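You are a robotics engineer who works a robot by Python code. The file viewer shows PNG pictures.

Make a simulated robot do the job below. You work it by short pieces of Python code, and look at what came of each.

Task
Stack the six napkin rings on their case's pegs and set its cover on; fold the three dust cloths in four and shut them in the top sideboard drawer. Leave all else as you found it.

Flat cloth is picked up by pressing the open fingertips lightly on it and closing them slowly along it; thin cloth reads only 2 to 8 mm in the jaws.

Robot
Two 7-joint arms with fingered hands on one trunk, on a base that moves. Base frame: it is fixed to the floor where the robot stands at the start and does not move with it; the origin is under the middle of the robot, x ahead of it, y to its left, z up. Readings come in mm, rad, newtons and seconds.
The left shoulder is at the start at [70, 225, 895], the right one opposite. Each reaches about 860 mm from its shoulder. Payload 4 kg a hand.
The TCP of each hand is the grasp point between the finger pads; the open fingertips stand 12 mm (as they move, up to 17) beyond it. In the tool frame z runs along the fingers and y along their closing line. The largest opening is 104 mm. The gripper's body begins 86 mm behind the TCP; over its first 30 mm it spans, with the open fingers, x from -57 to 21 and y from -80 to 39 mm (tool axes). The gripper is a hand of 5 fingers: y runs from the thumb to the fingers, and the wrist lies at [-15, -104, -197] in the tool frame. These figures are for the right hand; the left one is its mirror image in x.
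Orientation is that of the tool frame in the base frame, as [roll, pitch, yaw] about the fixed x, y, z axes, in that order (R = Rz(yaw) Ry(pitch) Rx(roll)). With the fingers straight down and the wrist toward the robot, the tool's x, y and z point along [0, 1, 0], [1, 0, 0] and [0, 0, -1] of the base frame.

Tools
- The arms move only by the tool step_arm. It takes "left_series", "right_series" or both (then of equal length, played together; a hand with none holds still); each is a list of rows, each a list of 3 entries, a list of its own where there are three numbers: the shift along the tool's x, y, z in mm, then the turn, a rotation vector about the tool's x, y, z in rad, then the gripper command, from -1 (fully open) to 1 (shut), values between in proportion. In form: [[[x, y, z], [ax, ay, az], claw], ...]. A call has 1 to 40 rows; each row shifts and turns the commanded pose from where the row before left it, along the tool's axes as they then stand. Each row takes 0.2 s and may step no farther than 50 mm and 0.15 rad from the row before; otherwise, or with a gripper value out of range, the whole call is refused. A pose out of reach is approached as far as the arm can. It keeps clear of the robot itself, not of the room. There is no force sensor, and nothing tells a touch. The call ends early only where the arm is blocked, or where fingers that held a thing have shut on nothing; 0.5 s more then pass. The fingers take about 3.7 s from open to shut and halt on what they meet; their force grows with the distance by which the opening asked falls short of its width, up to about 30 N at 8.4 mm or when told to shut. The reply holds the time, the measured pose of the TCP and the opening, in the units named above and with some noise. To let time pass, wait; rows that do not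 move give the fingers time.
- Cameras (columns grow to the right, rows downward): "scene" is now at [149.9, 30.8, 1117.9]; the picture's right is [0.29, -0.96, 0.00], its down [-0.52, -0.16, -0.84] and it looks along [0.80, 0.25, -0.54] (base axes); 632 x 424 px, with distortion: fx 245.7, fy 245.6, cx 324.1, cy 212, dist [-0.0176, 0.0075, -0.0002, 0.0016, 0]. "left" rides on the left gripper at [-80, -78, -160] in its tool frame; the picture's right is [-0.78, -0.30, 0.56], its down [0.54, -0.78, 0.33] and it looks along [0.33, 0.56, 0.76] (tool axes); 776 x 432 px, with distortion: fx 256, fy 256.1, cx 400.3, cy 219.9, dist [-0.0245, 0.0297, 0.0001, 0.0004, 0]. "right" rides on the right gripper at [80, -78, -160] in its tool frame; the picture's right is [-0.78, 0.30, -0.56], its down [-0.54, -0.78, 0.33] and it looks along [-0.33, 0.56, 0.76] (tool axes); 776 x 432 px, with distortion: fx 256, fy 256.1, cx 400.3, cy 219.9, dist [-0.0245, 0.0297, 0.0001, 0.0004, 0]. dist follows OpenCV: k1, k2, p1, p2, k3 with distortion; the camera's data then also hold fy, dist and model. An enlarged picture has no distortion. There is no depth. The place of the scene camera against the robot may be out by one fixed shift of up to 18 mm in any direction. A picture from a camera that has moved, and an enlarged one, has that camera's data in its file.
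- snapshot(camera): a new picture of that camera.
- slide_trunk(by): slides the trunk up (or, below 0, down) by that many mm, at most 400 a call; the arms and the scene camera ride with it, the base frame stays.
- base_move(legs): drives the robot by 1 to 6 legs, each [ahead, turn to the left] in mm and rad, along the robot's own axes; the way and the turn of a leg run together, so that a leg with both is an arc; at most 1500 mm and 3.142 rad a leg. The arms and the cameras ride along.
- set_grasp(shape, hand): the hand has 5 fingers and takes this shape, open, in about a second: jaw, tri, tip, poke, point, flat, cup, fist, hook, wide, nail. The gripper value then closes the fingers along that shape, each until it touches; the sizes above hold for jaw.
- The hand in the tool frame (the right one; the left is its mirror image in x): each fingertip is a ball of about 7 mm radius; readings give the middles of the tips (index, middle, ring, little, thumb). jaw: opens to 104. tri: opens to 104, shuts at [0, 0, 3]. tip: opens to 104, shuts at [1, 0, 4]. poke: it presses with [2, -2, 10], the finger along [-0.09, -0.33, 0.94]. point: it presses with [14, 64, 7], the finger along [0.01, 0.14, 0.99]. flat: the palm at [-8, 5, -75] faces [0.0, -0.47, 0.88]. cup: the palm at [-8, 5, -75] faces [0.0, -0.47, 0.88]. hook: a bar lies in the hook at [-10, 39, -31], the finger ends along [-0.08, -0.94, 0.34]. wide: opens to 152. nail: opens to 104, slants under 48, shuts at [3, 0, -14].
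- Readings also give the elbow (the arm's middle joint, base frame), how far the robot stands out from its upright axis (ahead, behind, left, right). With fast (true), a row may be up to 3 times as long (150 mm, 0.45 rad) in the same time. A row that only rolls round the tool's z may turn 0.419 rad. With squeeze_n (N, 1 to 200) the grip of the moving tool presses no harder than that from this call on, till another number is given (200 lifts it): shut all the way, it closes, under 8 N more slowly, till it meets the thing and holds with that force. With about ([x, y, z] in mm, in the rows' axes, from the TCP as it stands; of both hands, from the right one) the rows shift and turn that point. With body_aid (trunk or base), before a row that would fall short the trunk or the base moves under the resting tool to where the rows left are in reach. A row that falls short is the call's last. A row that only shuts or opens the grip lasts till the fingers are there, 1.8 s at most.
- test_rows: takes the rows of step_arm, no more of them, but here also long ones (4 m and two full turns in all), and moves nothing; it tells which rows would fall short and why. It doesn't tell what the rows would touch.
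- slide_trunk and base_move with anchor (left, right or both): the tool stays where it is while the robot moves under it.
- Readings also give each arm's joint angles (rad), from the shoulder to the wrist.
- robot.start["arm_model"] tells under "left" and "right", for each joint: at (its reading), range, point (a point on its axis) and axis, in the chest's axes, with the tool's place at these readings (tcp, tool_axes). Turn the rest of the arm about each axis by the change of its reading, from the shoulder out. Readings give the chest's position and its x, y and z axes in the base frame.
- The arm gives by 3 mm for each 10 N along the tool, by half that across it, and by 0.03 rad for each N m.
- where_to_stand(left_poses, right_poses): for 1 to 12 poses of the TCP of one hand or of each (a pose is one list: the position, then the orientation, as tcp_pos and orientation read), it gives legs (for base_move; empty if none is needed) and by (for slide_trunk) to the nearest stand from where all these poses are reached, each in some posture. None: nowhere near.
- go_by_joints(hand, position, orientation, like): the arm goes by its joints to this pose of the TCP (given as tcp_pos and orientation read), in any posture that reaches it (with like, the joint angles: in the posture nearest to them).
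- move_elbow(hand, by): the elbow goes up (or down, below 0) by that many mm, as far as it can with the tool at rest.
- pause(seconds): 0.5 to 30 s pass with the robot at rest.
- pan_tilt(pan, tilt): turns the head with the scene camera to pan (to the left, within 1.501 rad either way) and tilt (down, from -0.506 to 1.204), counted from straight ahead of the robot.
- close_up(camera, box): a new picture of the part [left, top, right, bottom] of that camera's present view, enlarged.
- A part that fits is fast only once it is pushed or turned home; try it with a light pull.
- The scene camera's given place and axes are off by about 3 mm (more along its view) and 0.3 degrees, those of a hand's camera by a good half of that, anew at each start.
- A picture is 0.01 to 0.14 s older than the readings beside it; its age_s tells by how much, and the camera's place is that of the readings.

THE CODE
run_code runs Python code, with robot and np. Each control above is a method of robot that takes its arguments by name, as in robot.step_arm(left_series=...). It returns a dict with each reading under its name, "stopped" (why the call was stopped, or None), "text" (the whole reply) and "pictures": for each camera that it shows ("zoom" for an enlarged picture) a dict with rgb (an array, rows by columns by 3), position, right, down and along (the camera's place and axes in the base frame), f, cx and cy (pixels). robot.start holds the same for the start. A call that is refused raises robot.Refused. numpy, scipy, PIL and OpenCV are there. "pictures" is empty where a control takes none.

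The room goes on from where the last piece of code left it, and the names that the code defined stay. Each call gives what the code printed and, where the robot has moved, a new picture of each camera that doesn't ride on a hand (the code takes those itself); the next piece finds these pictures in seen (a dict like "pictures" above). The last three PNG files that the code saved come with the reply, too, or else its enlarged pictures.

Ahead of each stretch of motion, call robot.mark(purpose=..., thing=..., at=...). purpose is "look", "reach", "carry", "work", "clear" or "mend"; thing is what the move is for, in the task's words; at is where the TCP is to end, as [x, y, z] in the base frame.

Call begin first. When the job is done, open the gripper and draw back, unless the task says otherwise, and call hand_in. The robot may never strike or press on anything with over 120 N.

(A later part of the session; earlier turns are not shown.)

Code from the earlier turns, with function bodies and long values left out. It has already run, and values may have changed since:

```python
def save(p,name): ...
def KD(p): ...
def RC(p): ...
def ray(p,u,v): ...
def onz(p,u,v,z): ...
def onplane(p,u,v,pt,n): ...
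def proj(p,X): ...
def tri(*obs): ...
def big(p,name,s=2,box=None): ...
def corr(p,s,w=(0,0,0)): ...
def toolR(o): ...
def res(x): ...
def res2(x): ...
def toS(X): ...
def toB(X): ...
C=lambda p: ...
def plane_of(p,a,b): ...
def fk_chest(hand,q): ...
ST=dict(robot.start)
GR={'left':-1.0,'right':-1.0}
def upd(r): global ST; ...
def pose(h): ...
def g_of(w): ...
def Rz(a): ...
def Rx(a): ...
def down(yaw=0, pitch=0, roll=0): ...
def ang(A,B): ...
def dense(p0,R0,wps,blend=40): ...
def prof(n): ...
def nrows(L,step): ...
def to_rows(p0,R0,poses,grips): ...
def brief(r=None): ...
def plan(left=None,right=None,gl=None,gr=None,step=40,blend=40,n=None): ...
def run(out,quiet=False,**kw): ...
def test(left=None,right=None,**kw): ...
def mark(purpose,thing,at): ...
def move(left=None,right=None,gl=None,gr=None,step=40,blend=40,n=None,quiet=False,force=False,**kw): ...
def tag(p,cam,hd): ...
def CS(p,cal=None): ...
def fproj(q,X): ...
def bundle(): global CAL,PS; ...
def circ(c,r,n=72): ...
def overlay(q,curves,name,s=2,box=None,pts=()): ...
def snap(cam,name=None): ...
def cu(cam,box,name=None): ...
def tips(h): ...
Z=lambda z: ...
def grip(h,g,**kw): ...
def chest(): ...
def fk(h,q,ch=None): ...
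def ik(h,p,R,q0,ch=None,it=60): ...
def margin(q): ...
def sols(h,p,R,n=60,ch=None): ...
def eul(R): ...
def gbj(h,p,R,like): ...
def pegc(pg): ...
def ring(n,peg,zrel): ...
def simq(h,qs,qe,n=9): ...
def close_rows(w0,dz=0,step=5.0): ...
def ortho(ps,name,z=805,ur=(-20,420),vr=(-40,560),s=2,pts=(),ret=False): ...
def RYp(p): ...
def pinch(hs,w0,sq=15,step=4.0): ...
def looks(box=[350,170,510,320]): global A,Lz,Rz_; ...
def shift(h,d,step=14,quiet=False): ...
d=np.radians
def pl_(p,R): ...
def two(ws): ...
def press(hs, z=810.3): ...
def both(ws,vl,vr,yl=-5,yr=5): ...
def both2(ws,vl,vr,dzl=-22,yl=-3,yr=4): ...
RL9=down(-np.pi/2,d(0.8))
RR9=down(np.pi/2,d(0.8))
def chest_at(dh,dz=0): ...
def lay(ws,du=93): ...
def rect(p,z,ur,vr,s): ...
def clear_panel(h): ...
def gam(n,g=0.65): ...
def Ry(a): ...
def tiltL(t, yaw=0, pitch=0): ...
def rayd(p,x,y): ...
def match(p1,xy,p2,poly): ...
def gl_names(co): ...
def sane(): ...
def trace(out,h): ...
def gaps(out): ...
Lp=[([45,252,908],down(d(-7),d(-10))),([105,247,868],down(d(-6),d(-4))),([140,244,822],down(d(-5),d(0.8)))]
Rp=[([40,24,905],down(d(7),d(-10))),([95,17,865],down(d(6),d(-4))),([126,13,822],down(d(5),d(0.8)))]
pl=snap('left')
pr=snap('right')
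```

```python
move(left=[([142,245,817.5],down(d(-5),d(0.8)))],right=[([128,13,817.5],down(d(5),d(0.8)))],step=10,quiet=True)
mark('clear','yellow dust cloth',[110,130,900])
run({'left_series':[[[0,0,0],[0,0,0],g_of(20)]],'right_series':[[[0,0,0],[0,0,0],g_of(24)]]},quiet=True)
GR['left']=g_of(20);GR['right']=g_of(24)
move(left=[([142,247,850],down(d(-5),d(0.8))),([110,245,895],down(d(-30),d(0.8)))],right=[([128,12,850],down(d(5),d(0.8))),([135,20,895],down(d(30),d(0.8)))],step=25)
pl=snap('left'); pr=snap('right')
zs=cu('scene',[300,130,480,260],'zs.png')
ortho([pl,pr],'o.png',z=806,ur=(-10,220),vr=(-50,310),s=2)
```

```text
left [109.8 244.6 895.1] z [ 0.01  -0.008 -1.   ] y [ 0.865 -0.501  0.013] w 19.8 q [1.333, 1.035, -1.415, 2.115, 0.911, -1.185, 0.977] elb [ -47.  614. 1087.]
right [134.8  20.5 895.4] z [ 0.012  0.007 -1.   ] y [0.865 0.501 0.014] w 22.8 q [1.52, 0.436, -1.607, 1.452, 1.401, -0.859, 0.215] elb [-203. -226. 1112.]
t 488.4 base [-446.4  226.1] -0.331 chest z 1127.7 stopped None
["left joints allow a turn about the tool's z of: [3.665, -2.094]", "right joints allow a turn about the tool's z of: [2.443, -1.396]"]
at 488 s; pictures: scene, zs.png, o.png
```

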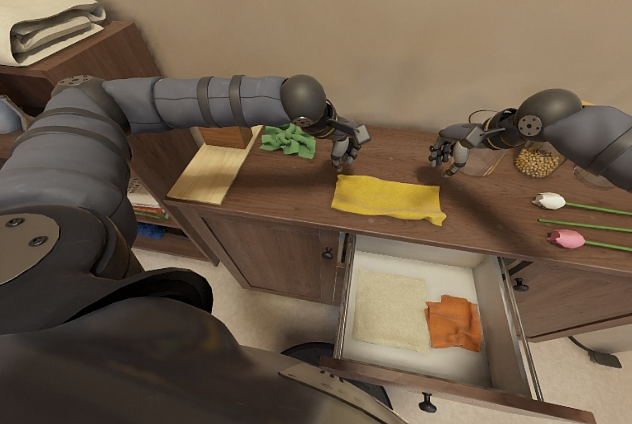

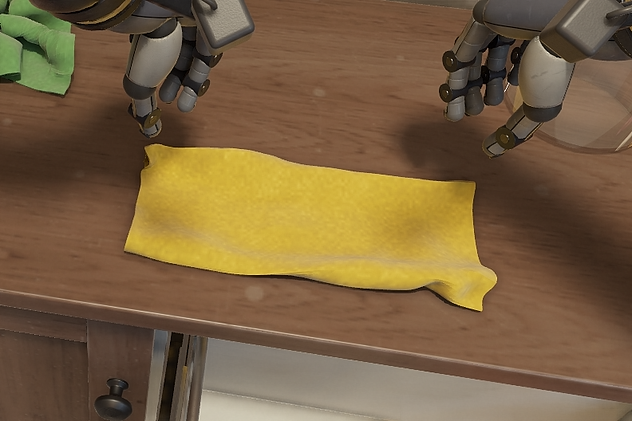

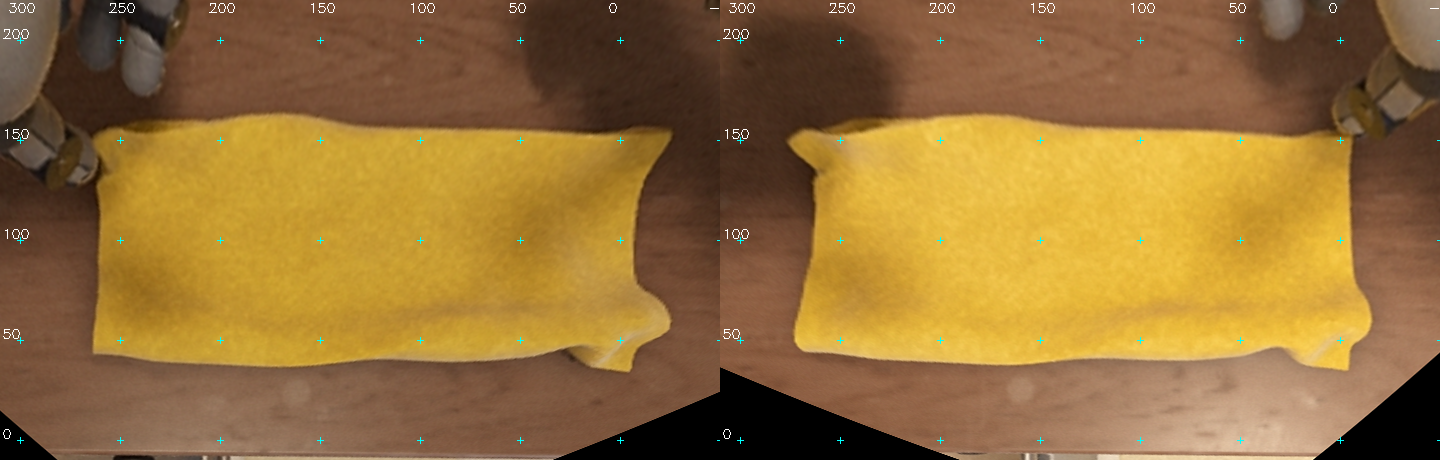

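```python
def px(p,P):
    c=CS(p); X=np.array(P,float)-c['position']; zz=X@c['along']
    return np.array([X@c['right']/zz*c['f']+c['cx'],X@c['down']/zz*c['f']+c['cy']])
def cu_at(cam,p,P,w=90,name=None):
    x,y=px(p,P); H,W=p['rgb'].shape[:2]; h=w*H/W
    x=np.clip(x,w/2,W-w/2); y=np.clip(y,h/2,H-h/2)
    return cu(cam,[int(x-w/2),int(y-h/2),int(x+w/2),int(y+h/2)],name)
za=cu_at('right',pr,[110,0,812],230,'za.png')
zb=cu_at('left',pl,[120,255,812],200,'zb.png')
zc=cu_at('scene',seen['scene'],[120,255,812],70,'zc.png')
```

```text
Traceback (most recent call last):
  File "code198", line 10, in <module>
    zc=cu_at('scene',seen['scene'],[120,255,812],70,'zc.png')
  File "code198", line 5, in cu_at
    x,y=px(p,P); H,W=p['rgb'].shape[:2]; h=w*H/W
        ~~^^^^^
  File "code198", line 2, in px
    c=CS(p); X=np.array(P,float)-c['position']; zz=X@c['along']
  File "code14", line 4, in CS
    c=(cal or CAL)[p['cam']]; q=dict(p); Rm=RC(p)
                   ~^^^^^^^
KeyError: 'cam'
at 488 s; pictures: za.png, zb.png
```

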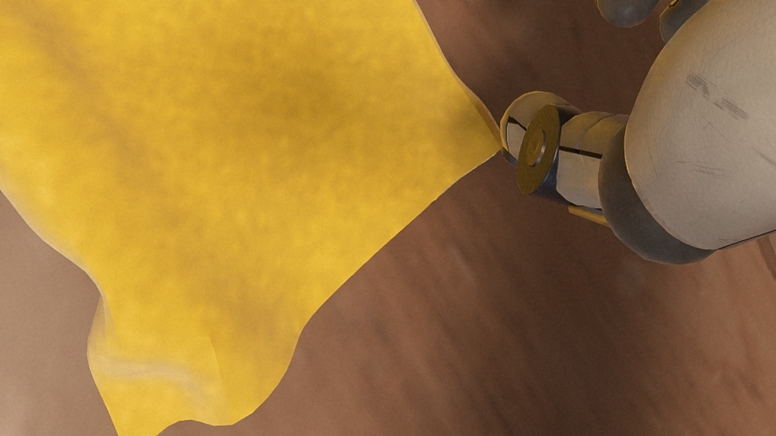

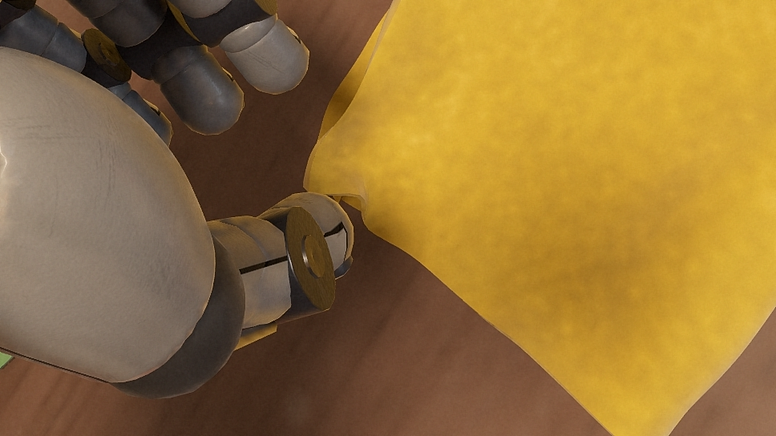

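```python
ps=snap('scene')
ortho([zs,pr],'o.png',z=806,ur=(-10,220),vr=(-50,310),s=2)
print('R corner',tri((CS(zs),475,182),(CS(za),501,149)))
print('L corner',tri((CS(zs),146,146),(CS(zb),305,185)))
zc=cu_at('scene',ps,[120,255,812],60,'zc.png')
zd=cu_at('scene',ps,[100,0,812],70,'zd.png')
```

```text
R corner (array([139.501,   0.375, 831.393]), [1.2, 1.2])
L corner (array([142.302, 261.765, 821.566]), [1.4, 1.4])
at 488 s; pictures: o.png, zc.png, zd.png
```

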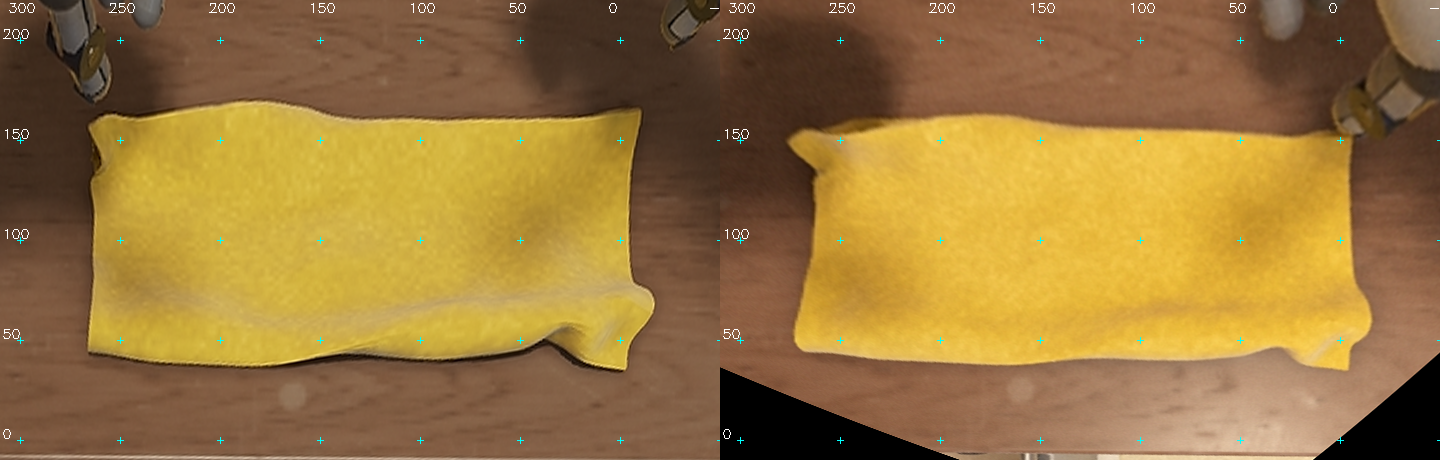

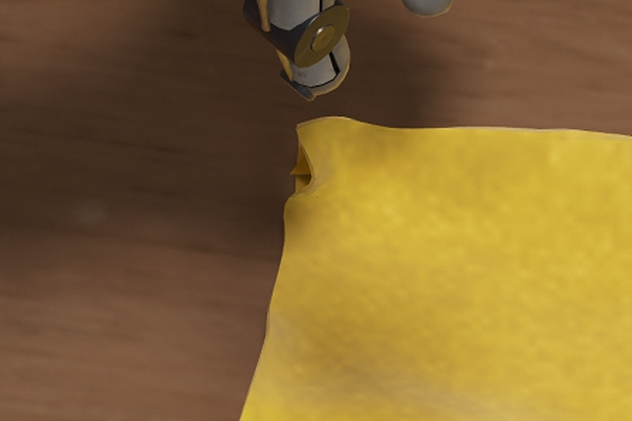

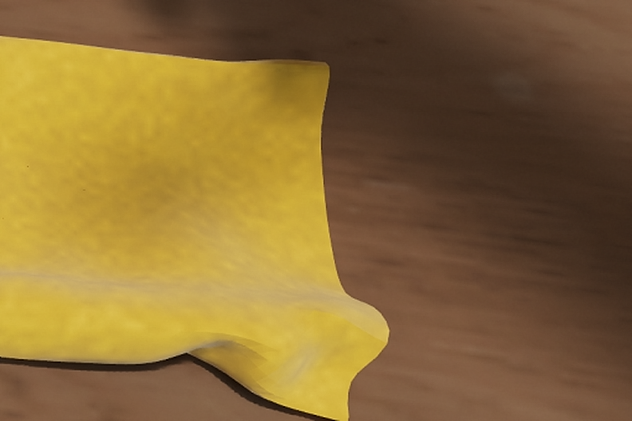

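```python
sane()
mark('reach','yellow dust cloth',[90,146,811])
Lp=[([62,218,885],down(d(-78),d(0.8))),([44,178,865],RL9),([46,141,842],RL9)]
Rp=[([146,68,885],down(d(78),d(0.8))),([139,114,865],RR9),([135,151,842],RR9)]
test(left=Lp+[([46,141,811],RL9)],right=Rp+[([135,151,811],RR9)],gl=g_of(44),gr=g_of(44),step=30)
move(left=Lp,right=Rp,gl=g_of(44),gr=g_of(44),step=30)
print(tips('left'),tips('right'))
pl=snap('left','l.png'); pr=snap('right','r.png')
```

```text
16 every row is in reach
left fingertips at the last pose, as now bent (base frame): [[556.0, 317.0, 806.0], [570.0, 327.0, 806.0], [584.0, 337.0, 810.0], [597.0, 343.0, 822.0], [541.0, 349.0, 807.0]]
right fingertips at the last pose, as now bent (base frame): [[603.0, 406.0, 807.0], [617.0, 415.0, 807.0], [630.0, 426.0, 811.0], [642.0, 436.0, 823.0], [631.0, 377.0, 807.0]]
left [ 45.9 141.5 841.3] z [ 0.002 -0.009 -1.   ] y [-0.003 -1.     0.009] w 42.2 q [1.279, 0.801, -1.48, 1.866, 1.485, -0.874, -0.237] elb [ -13.  548. 1059.]
right [135.3 150.8 841.3] z [-0.002  0.018 -1.   ] y [-0.     1.     0.018] w 41.4 q [1.351, -0.072, -1.415, 0.723, 1.92, -1.255, -1.236] elb [-136.  -75. 1059.]
t 491.9 base [-446.4  226.1] -0.331 chest z 1127.5 stopped None
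["left joints allow a turn about the tool's z of: [1.222, -2.618]", "right joints allow a turn about the tool's z of: [1.571, -0.175]"]
[[ 39.174 113.078 837.331]
 [ 56.973 112.613 837.07 ]
 [ 73.464 112.596 841.703]
 [ 87.135 110.746 853.046]
 [ 46.073 171.367 838.643]] [[128.995 179.76  837.622]
 [146.496 179.355 837.98 ]
 [162.903 180.492 841.667]
 [178.127 182.376 854.072]
 [136.002 121.759 837.187]]
at 492 s; pictures: scene, l.png, r.png
```

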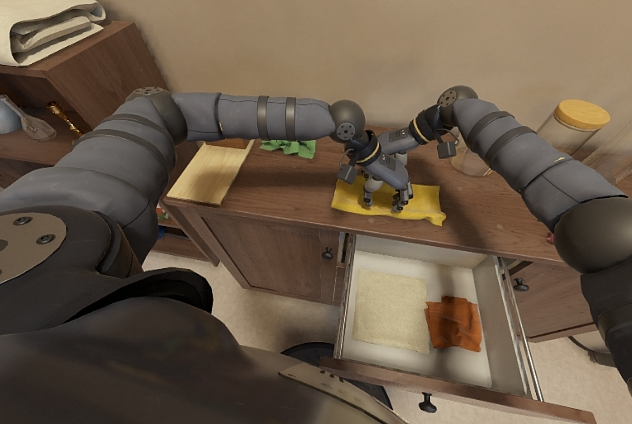

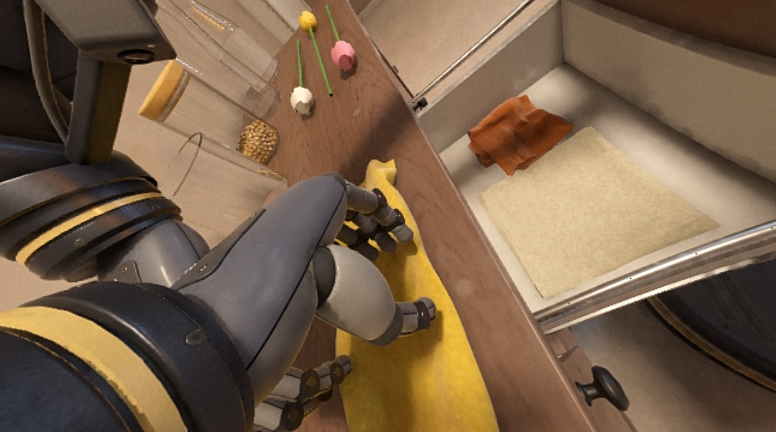

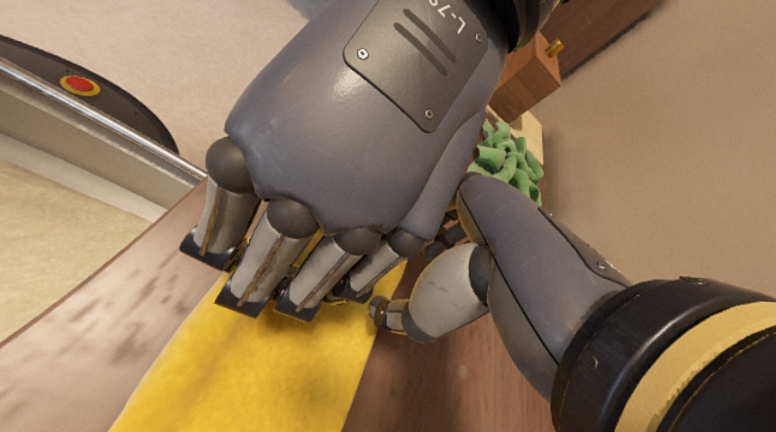

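```python
move(left=[([49,141,820],RL9)],right=[([136,151,820],RR9)],step=14,quiet=True)
move(left=[([49,141,811],RL9)],right=[([136,151,811],RR9)],step=8)
pinch(['left','right'],43,sq=16)
pl=snap('left'); pr=snap('right')
zl=cu('left',[280,140,560,432],'zl.png'); zr=cu('right',[150,200,470,432],'zr.png')
zs=cu('scene',[320,150,460,250],'zs.png')
```

```text
left [ 48.8 141.3 813.3] z [ 0.    -0.014 -1.   ] y [ 0.005 -1.     0.014] w 42.6 q [1.225, 0.789, -1.492, 1.826, 1.456, -0.827, -0.264] elb [ -16.  547. 1046.]
right [136.1 151.4 815.1] z [ 0.     0.016 -1.   ] y [0.004 1.    0.016] w 42.6 q [1.307, -0.101, -1.412, 0.658, 1.899, -1.237, -1.286] elb [-137.  -65. 1046.]
t 493.5 base [-446.4  226.1] -0.331 chest z 1127.6 stopped None
["left joints allow a turn about the tool's z of: [1.222, -2.618]", "right joints allow a turn about the tool's z of: [1.571, -0.175]"]
left [ 48.6 141.2 812.2] w 11.0 [[-5.8, 11.0, 3.3], [11.2, 11.1, 3.0], [28.8, 9.3, 0.5], [43.4, 10.5, -11.9], [-1.2, -3.2, -1.1]]
right [136.2 151.7 813.2] w 12.2 [[6.0, 13.1, 3.2], [-10.7, 10.7, 1.2], [-28.2, 10.1, -0.1], [-42.6, 12.5, -12.0], [2.8, -1.9, -0.5]]
at 497 s; pictures: scene, zl.png, zr.png, zs.png
```

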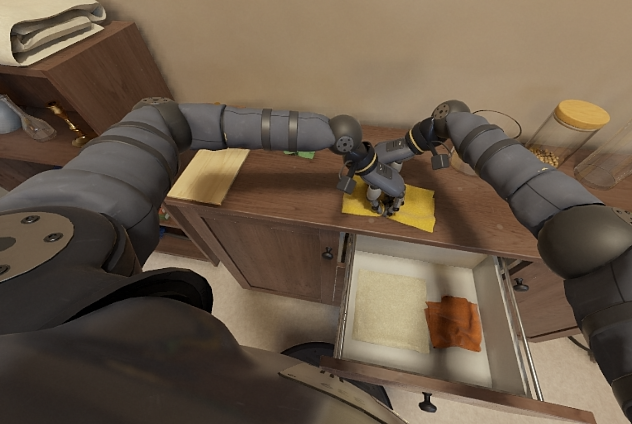

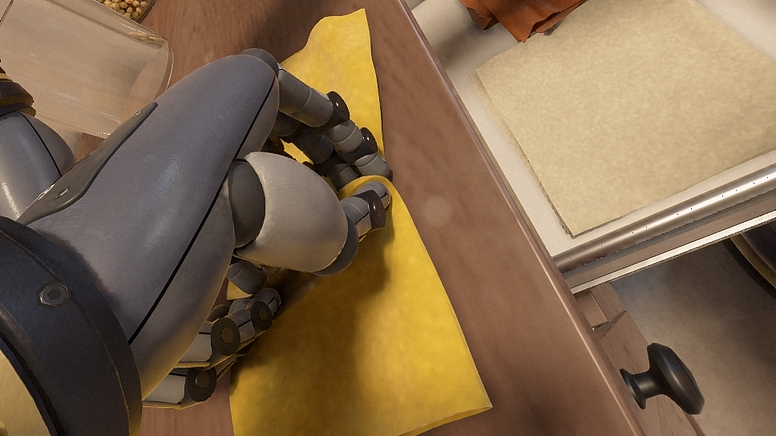

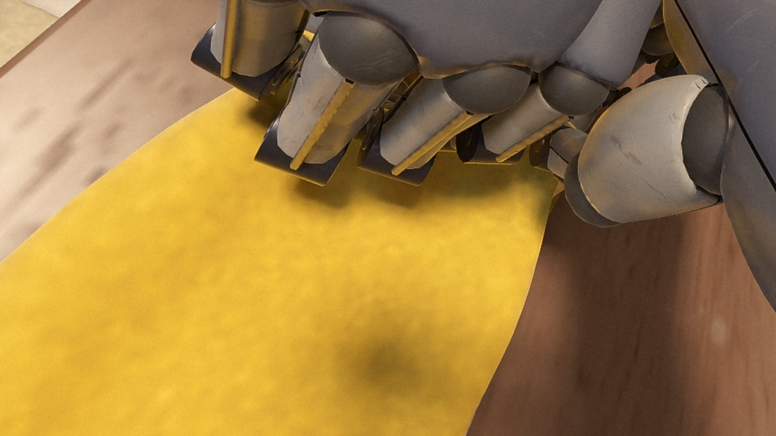

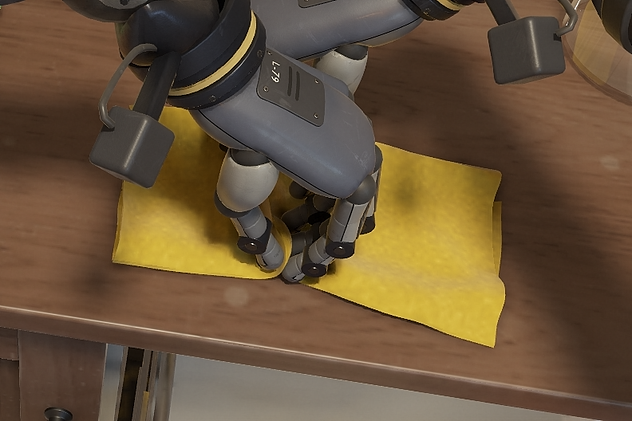

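```python
mark('work','yellow dust cloth',[90,146,965])
move(left=[([48,143,870],RL9)],right=[([136,149,870],RR9)],step=14)
print(ST['left_width'],ST['right_width'])
pl=snap('left'); pr=snap('right')
zl=cu('left',[280,140,560,432],'zl.png'); zr=cu('right',[150,200,470,432],'zr.png')
zs=cu('scene',[320,140,460,240],'zs.png')
```

```text
left [ 48.4 143.5 868.7] z [ 0.005 -0.013 -1.   ] y [-0.004 -1.     0.013] w 6.1 q [1.328, 0.815, -1.457, 1.885, 1.529, -0.913, -0.23] elb [ -12.  552. 1072.]
right [136.6 148.5 867.8] z [ 0.002  0.007 -1.   ] y [0.002 1.    0.007] w 6.5 q [1.382, -0.061, -1.379, 0.752, 1.894, -1.293, -1.192] elb [-135.  -79. 1070.]
t 498.6 base [-446.4  226.1] -0.331 chest z 1127.4 stopped None
["left joints allow a turn about the tool's z of: [1.222, -2.793]", "right joints allow a turn about the tool's z of: [1.571, -0.175]"]
6.1 6.5
at 499 s; pictures: scene, zl.png, zr.png, zs.png
```

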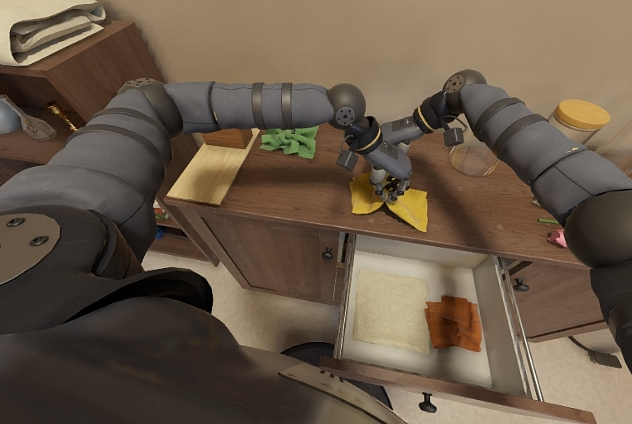

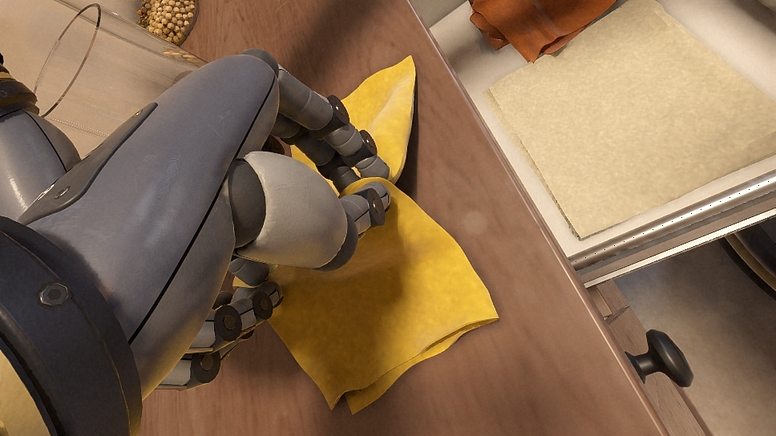

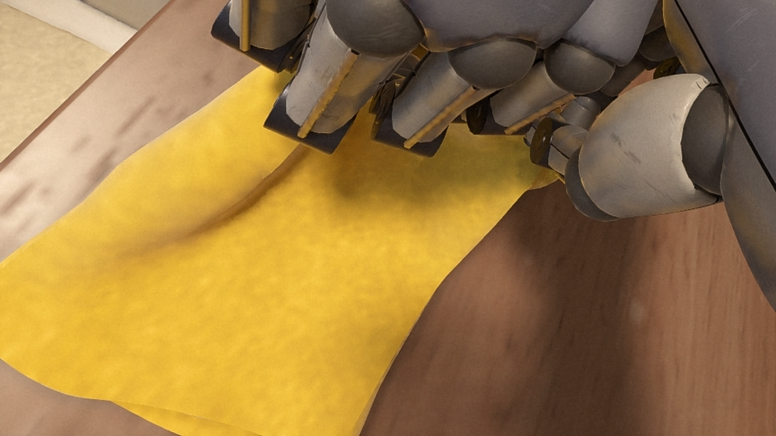

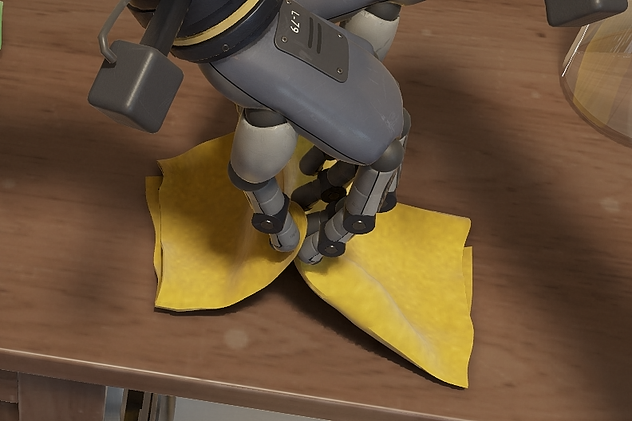

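```python
move(left=[([40,146,985],RL9)],right=[([129,146,985],RR9)],step=25)
print(ST['left_width'],ST['right_width'])
pl=snap('left'); pr=snap('right'); ps=snap('scene')
zl=cu('left',[280,170,560,400],'zl.png'); zr=cu('right',[200,220,470,400],'zr.png')
zs=cu_at('scene',ps,[85,146,900],110,'zs.png')
```

```text
left [ 40.4 145.6 984.9] z [-0.002 -0.016 -1.   ] y [-0.003 -1.     0.016] w 6.1 q [1.515, 0.819, -1.333, 1.918, 1.702, -1.115, -0.157] elb [  -6.  551. 1119.]
right [129.2 144.8 984.9] z [ 0.     0.016 -1.   ] y [0.001 1.    0.016] w 6.5 q [1.588, -0.017, -1.386, 0.831, 2.035, -1.389, -1.07] elb [-134.  -95. 1137.]
t 500.5 base [-446.4  226.1] -0.331 chest z 1127.8 stopped None
["left joints allow a turn about the tool's z of: [1.396, -2.967]", "right joints allow a turn about the tool's z of: [1.745, -0.349]"]
6.1 6.5
at 502 s; pictures: scene, zl.png, zr.png, zs.png
```

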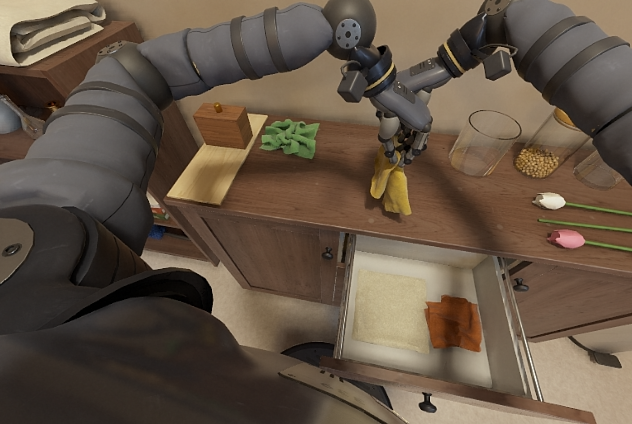

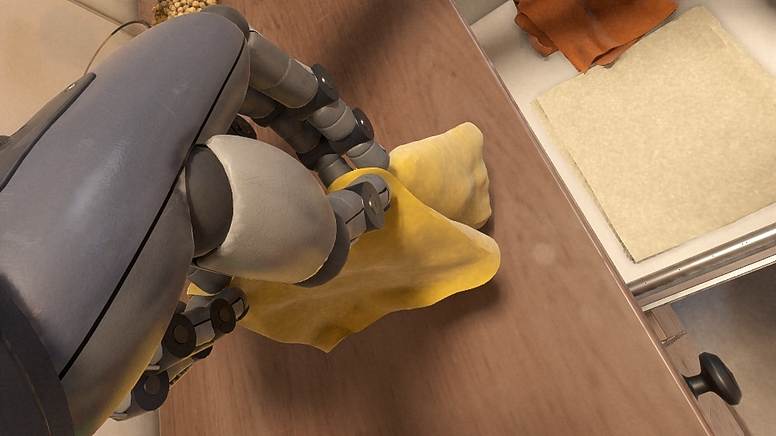

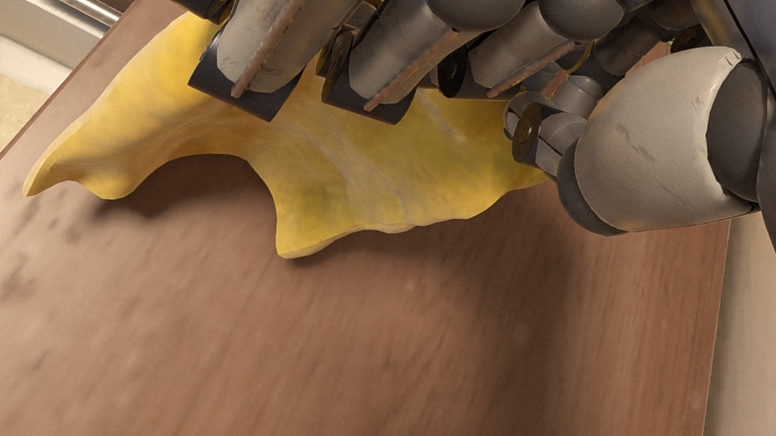

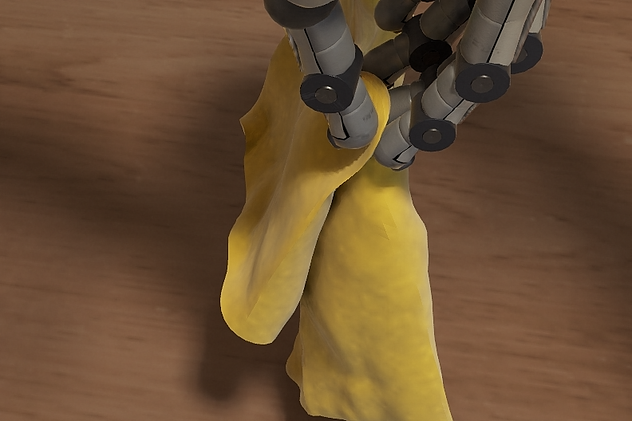

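```python
zs2=cu('scene',[345,135,445,225],'zs2.png')
print('upper far',tri((CS(zl),328,352),(CS(zs),241,120)))
print('upper near',tri((CS(zl),497,262),(CS(zs),255,342)))
print('lower near',tri((CS(zl),470,124),(CS(zr),25,195)))
print('lower mid',tri((CS(zl),490,213),(CS(zs),305,412)))
zr2=cu('right',[180,240,400,380],'zr2.png')
```

```text
upper far (array([139.592, 178.035, 894.901]), [0.1, 0.1])
upper near (array([ 34.864, 166.737, 875.37 ]), [3.1, 3.1])
lower near (array([ 15.799,  84.116, 857.992]), [0.2, 0.2])
lower mid (array([ 34.246, 135.49 , 838.227]), [1.2, 1.2])
at 502 s; pictures: zs2.png, zr2.png
```

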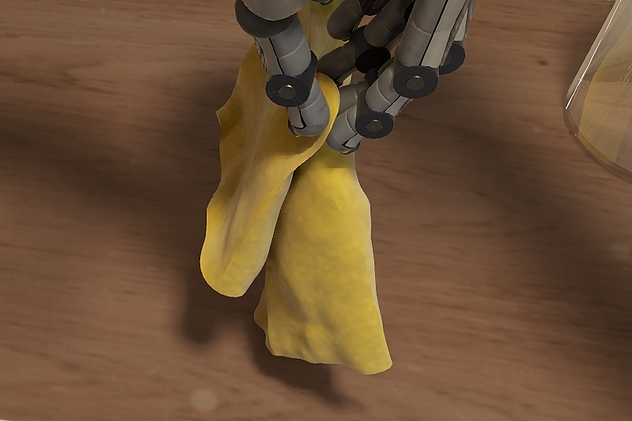

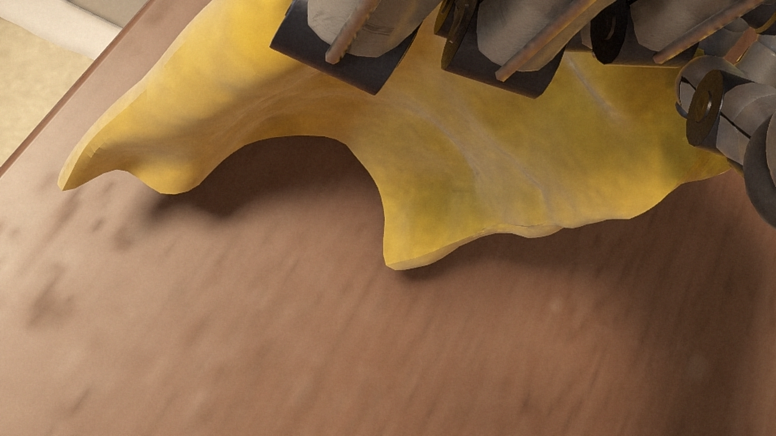

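```python
mark('carry','yellow dust cloth',[-172,0,600])
W=lay([(-70,146,978,-10),(-150,146,950,-22),(-172,146,860,-30),(-172,146,765,-32)],du=89)
W3=lay([(-172,146,730,-32),(-172,80,705,-28),(-172,35,660,-18),(-172,0,603,-5)],du=89)
test(left=W['left']+W3['left'],right=W['right']+W3['right'],step=40)
out=plan(step=30,**W); gaps(out)
```

```text
18 every row is in reach
left fingertips at the last pose, as now bent (base frame): [[456.0, 81.0, 598.0], [469.0, 90.0, 599.0], [483.0, 102.0, 602.0], [496.0, 105.0, 614.0], [453.0, 95.0, 603.0]]
right fingertips at the last pose, as now bent (base frame): [[517.0, 150.0, 601.0], [533.0, 157.0, 601.0], [547.0, 163.0, 604.0], [559.0, 173.0, 616.0], [527.0, 141.0, 603.0]]
tcp gap [89. 89. 89. 89. 89. 89. 89. 89. 89. 89. 89. 89. 89. 89. 89.]
cam gap [185. 185. 186. 187. 187. 188. 189. 189. 190. 190. 190. 190. 190. 190. 190.]
at 502 s; pictures: scene
```

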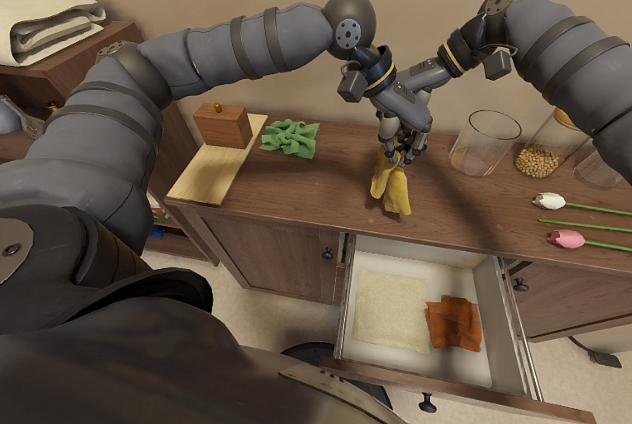

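```python
move(step=30,**lay([(-70,146,978,-10),(-150,140,950,-22),(-172,135,880,-30)],du=89))
print(ST['left_width'],ST['right_width'])
pl=snap('left'); pr=snap('right'); ps=snap('scene')
zl=cu('left',[280,170,560,432],'zl.png'); zr=cu('right',[150,200,470,432],'zr.png')
zs=cu_at('scene',ps,[-130,135,800],130,'zs.png')
```

```text
left [-172.5  134.1  880.3] z [ 0.066  0.496 -0.866] y [-0.116 -0.858 -0.5  ] w 5.7 q [1.595, 0.276, -1.681, 2.199, 1.466, -1.368, 0.56] elb [  21.  376. 1134.]
right [-84.1 133.2 880.6] z [-0.003  0.5   -0.866] y [0.001 0.866 0.5  ] w 6.5 q [1.028, 0.675, -1.302, 1.887, 2.133, -0.866, -1.126] elb [-294. -268.  993.]
t 504.6 base [-446.4  226.1] -0.331 chest z 1128.3 stopped None
["left joints allow a turn about the tool's z of: [1.396, -1.92]", "right joints allow a turn about the tool's z of: [0.524, -2.618]"]
5.7 6.5
at 506 s; pictures: scene, zl.png, zr.png, zs.png
```

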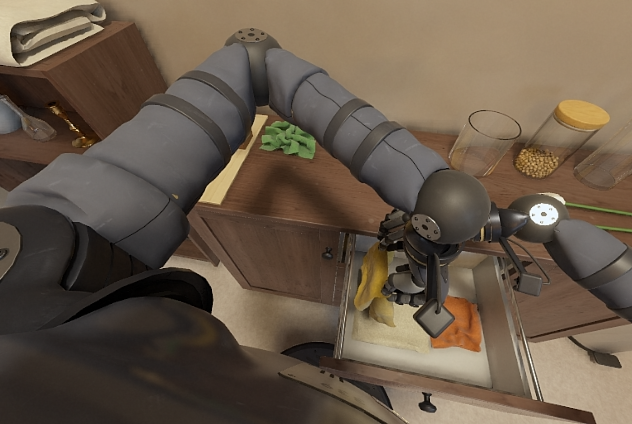

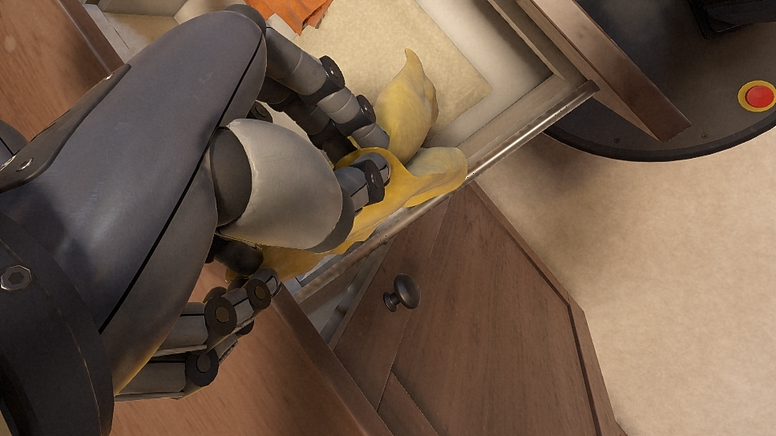

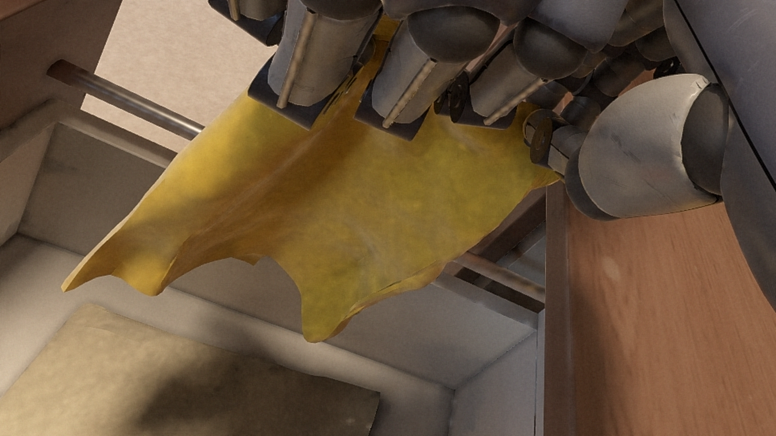

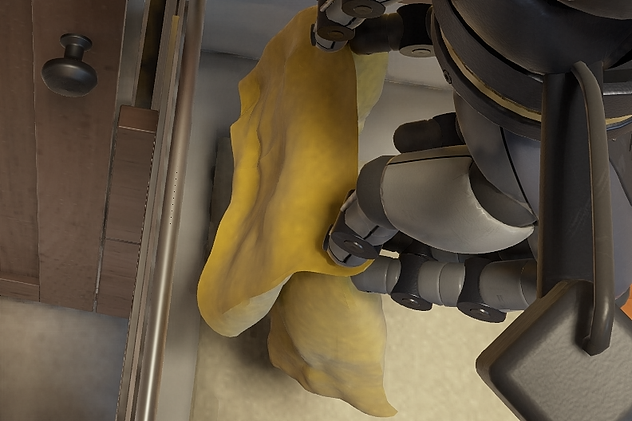

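```python
print('lower near tip',tri((CS(zl),407,49),(CS(zr),63,290),(CS(zs),397,413)))
print('lower near 2',match(zr,(155,294),zs,[(397,413),(345,400),(310,392),(270,360),(268,340)]))
print('lower mid',match(zr,(255,262),zs,[(345,400),(310,392),(270,360),(268,340),(275,290)]))
print('upper near',match(zl,(466,170),zs,[(197,295),(205,320),(228,336),(265,315)]))
c_,dv_=rayd(zr,312,342); print([ (c_+dv_*t).round() for t in (240,260,280,300)])
print('lower far',match(zr,(312,342),zs,[(358,150),(375,100),(388,60),(385,40)]))
```

```text
lower near tip (array([-195.536,   90.42 ,  750.463]), [1.1, 0.2, 1.0])
lower near 2 (array([-172.2,  127.8,  689.2]), 0.0, array([288., 375.]))
lower mid (array([-142.4,  140.9,  718.4]), 0.2, array([275., 292.]))
upper near (array([-181.9,  177.7,  790.6]), 0.0, array([208., 322.]))
[array([-113.,   90.,  770.]), array([-109.,   99.,  752.]), array([-105.,  108.,  735.]), array([-101.,  116.,  717.])]
lower far (array([-93.7, 106.2, 751.8]), 15.6, array([358., 150.]))
at 506 s; pictures: none, as the robot has not moved
```

```python
move(step=18,**lay([(-172,136,770,-33),(-172,138,730,-35),(-172,100,714,-35),(-172,50,700,-32)],du=89))
print(ST['left_width'],ST['right_width'])
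pl=snap('left'); pr=snap('right'); ps=snap('scene')
zl=cu('left',[280,170,560,432],'zl.png'); zr=cu('right',[120,170,470,432],'zr.png'); gam('zr.png',0.75)
zs=cu_at('scene',ps,[-130,100,640],100,'zs.png')
```

```text
left [-172.1   50.2  699.8] z [ 0.076  0.527 -0.846] y [-0.115 -0.839 -0.533] w 5.7 q [1.262, -0.012, -1.929, 1.677, 1.169, -1.197, 0.436] elb [ -19.  291. 1021.]
right [-82.6  48.6 699.7] z [ 0.001  0.534 -0.845] y [-0.006  0.845  0.534] w 6.5 q [0.71, 0.646, -1.246, 1.391, 2.271, -1.087, -1.775] elb [-339. -245.  924.]
t 509.6 base [-446.4  226.1] -0.331 chest z 1127.7 stopped None
["left joints allow a turn about the tool's z of: [1.396, -1.396]", "right joints allow a turn about the tool's z of: [1.047, -1.92]"]
5.7 6.5
at 510 s; pictures: scene, zl.png, zr.png, zs.png
```

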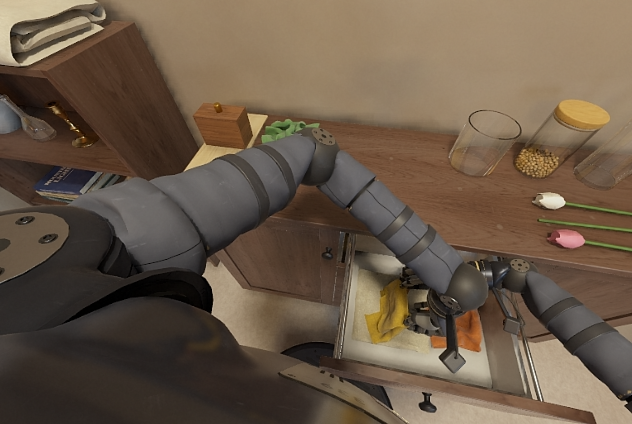

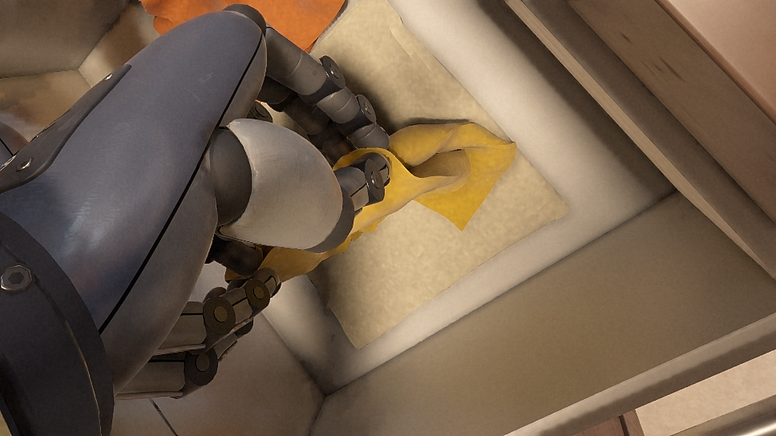

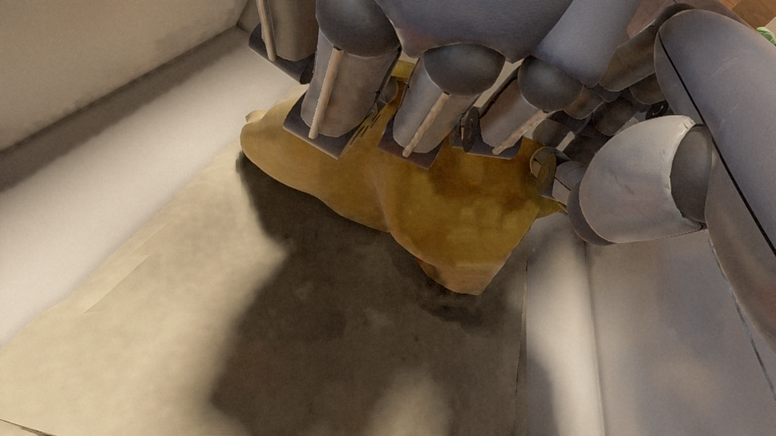

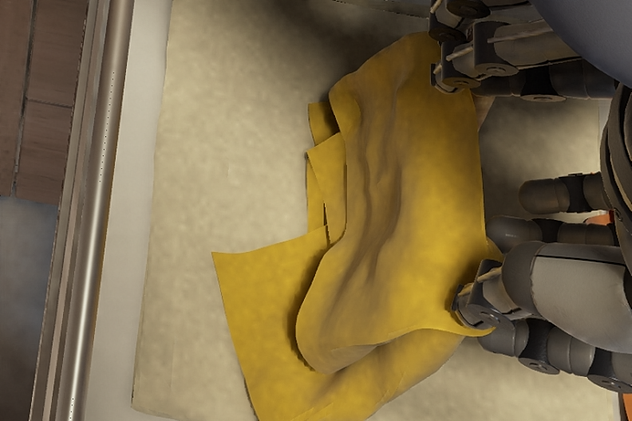

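```python
zs2=cu('scene',[355,275,425,350],'zs2.png')
zl2=cu('left',[380,220,500,320],'zl2.png')
ortho([zs2,zl2],'o.png',z=584,ur=(-230,-30),vr=(0,170),s=4)
```

```text
at 510 s; pictures: zs2.png, zl2.png, o.png
```

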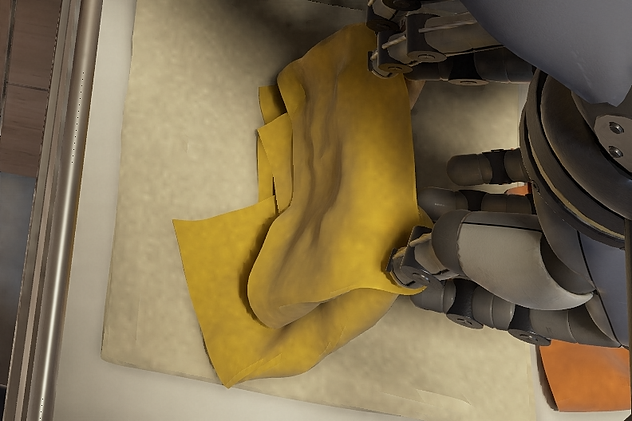

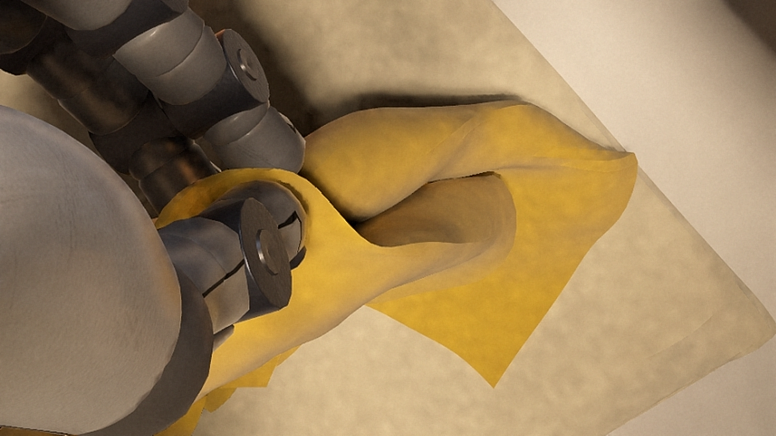

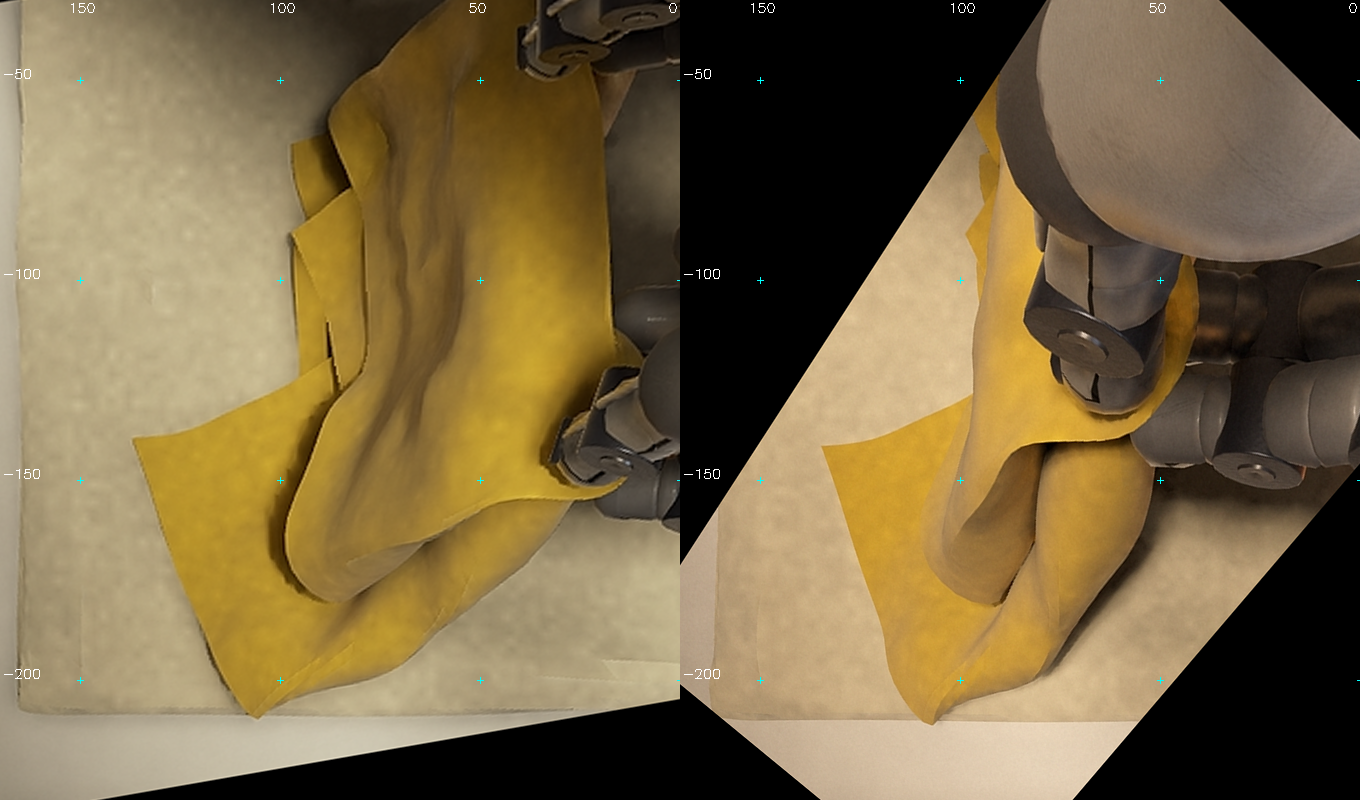

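```python
mark('mend','yellow dust cloth',[-225,20,700])
move(step=15,**lay([(-228,28,700,-30)],du=89))
print(ST['left_width'],ST['right_width'])
zs2=cu('scene',[355,275,435,365],'zs2.png')
zl2=cu('left',[360,200,520,340],'zl2.png')
ortho([zs2,zl2],'o.png',z=584,ur=(-270,-50),vr=(-20,170),s=3.6)
```

```text
left [-228.3   27.8  700.3] z [ 0.073  0.496 -0.865] y [-0.125 -0.856 -0.502] w 5.7 q [1.052, -0.073, -1.784, 1.689, 0.981, -1.375, 0.466] elb [-54. 280. 961.]
right [-139.    26.1  700. ] z [-0.004  0.502 -0.865] y [0.008 0.865 0.502] w 6.5 q [0.642, 0.819, -1.251, 1.593, 2.246, -1.023, -1.756] elb [-388. -276.  939.]
t 511.3 base [-446.4  226.1] -0.331 chest z 1126.8 stopped None
["left joints allow a turn about the tool's z of: [1.222, -1.047]", "right joints allow a turn about the tool's z of: [0.873, -2.094]"]
5.7 6.5
at 512 s; pictures: scene, zs2.png, zl2.png, o.png
```

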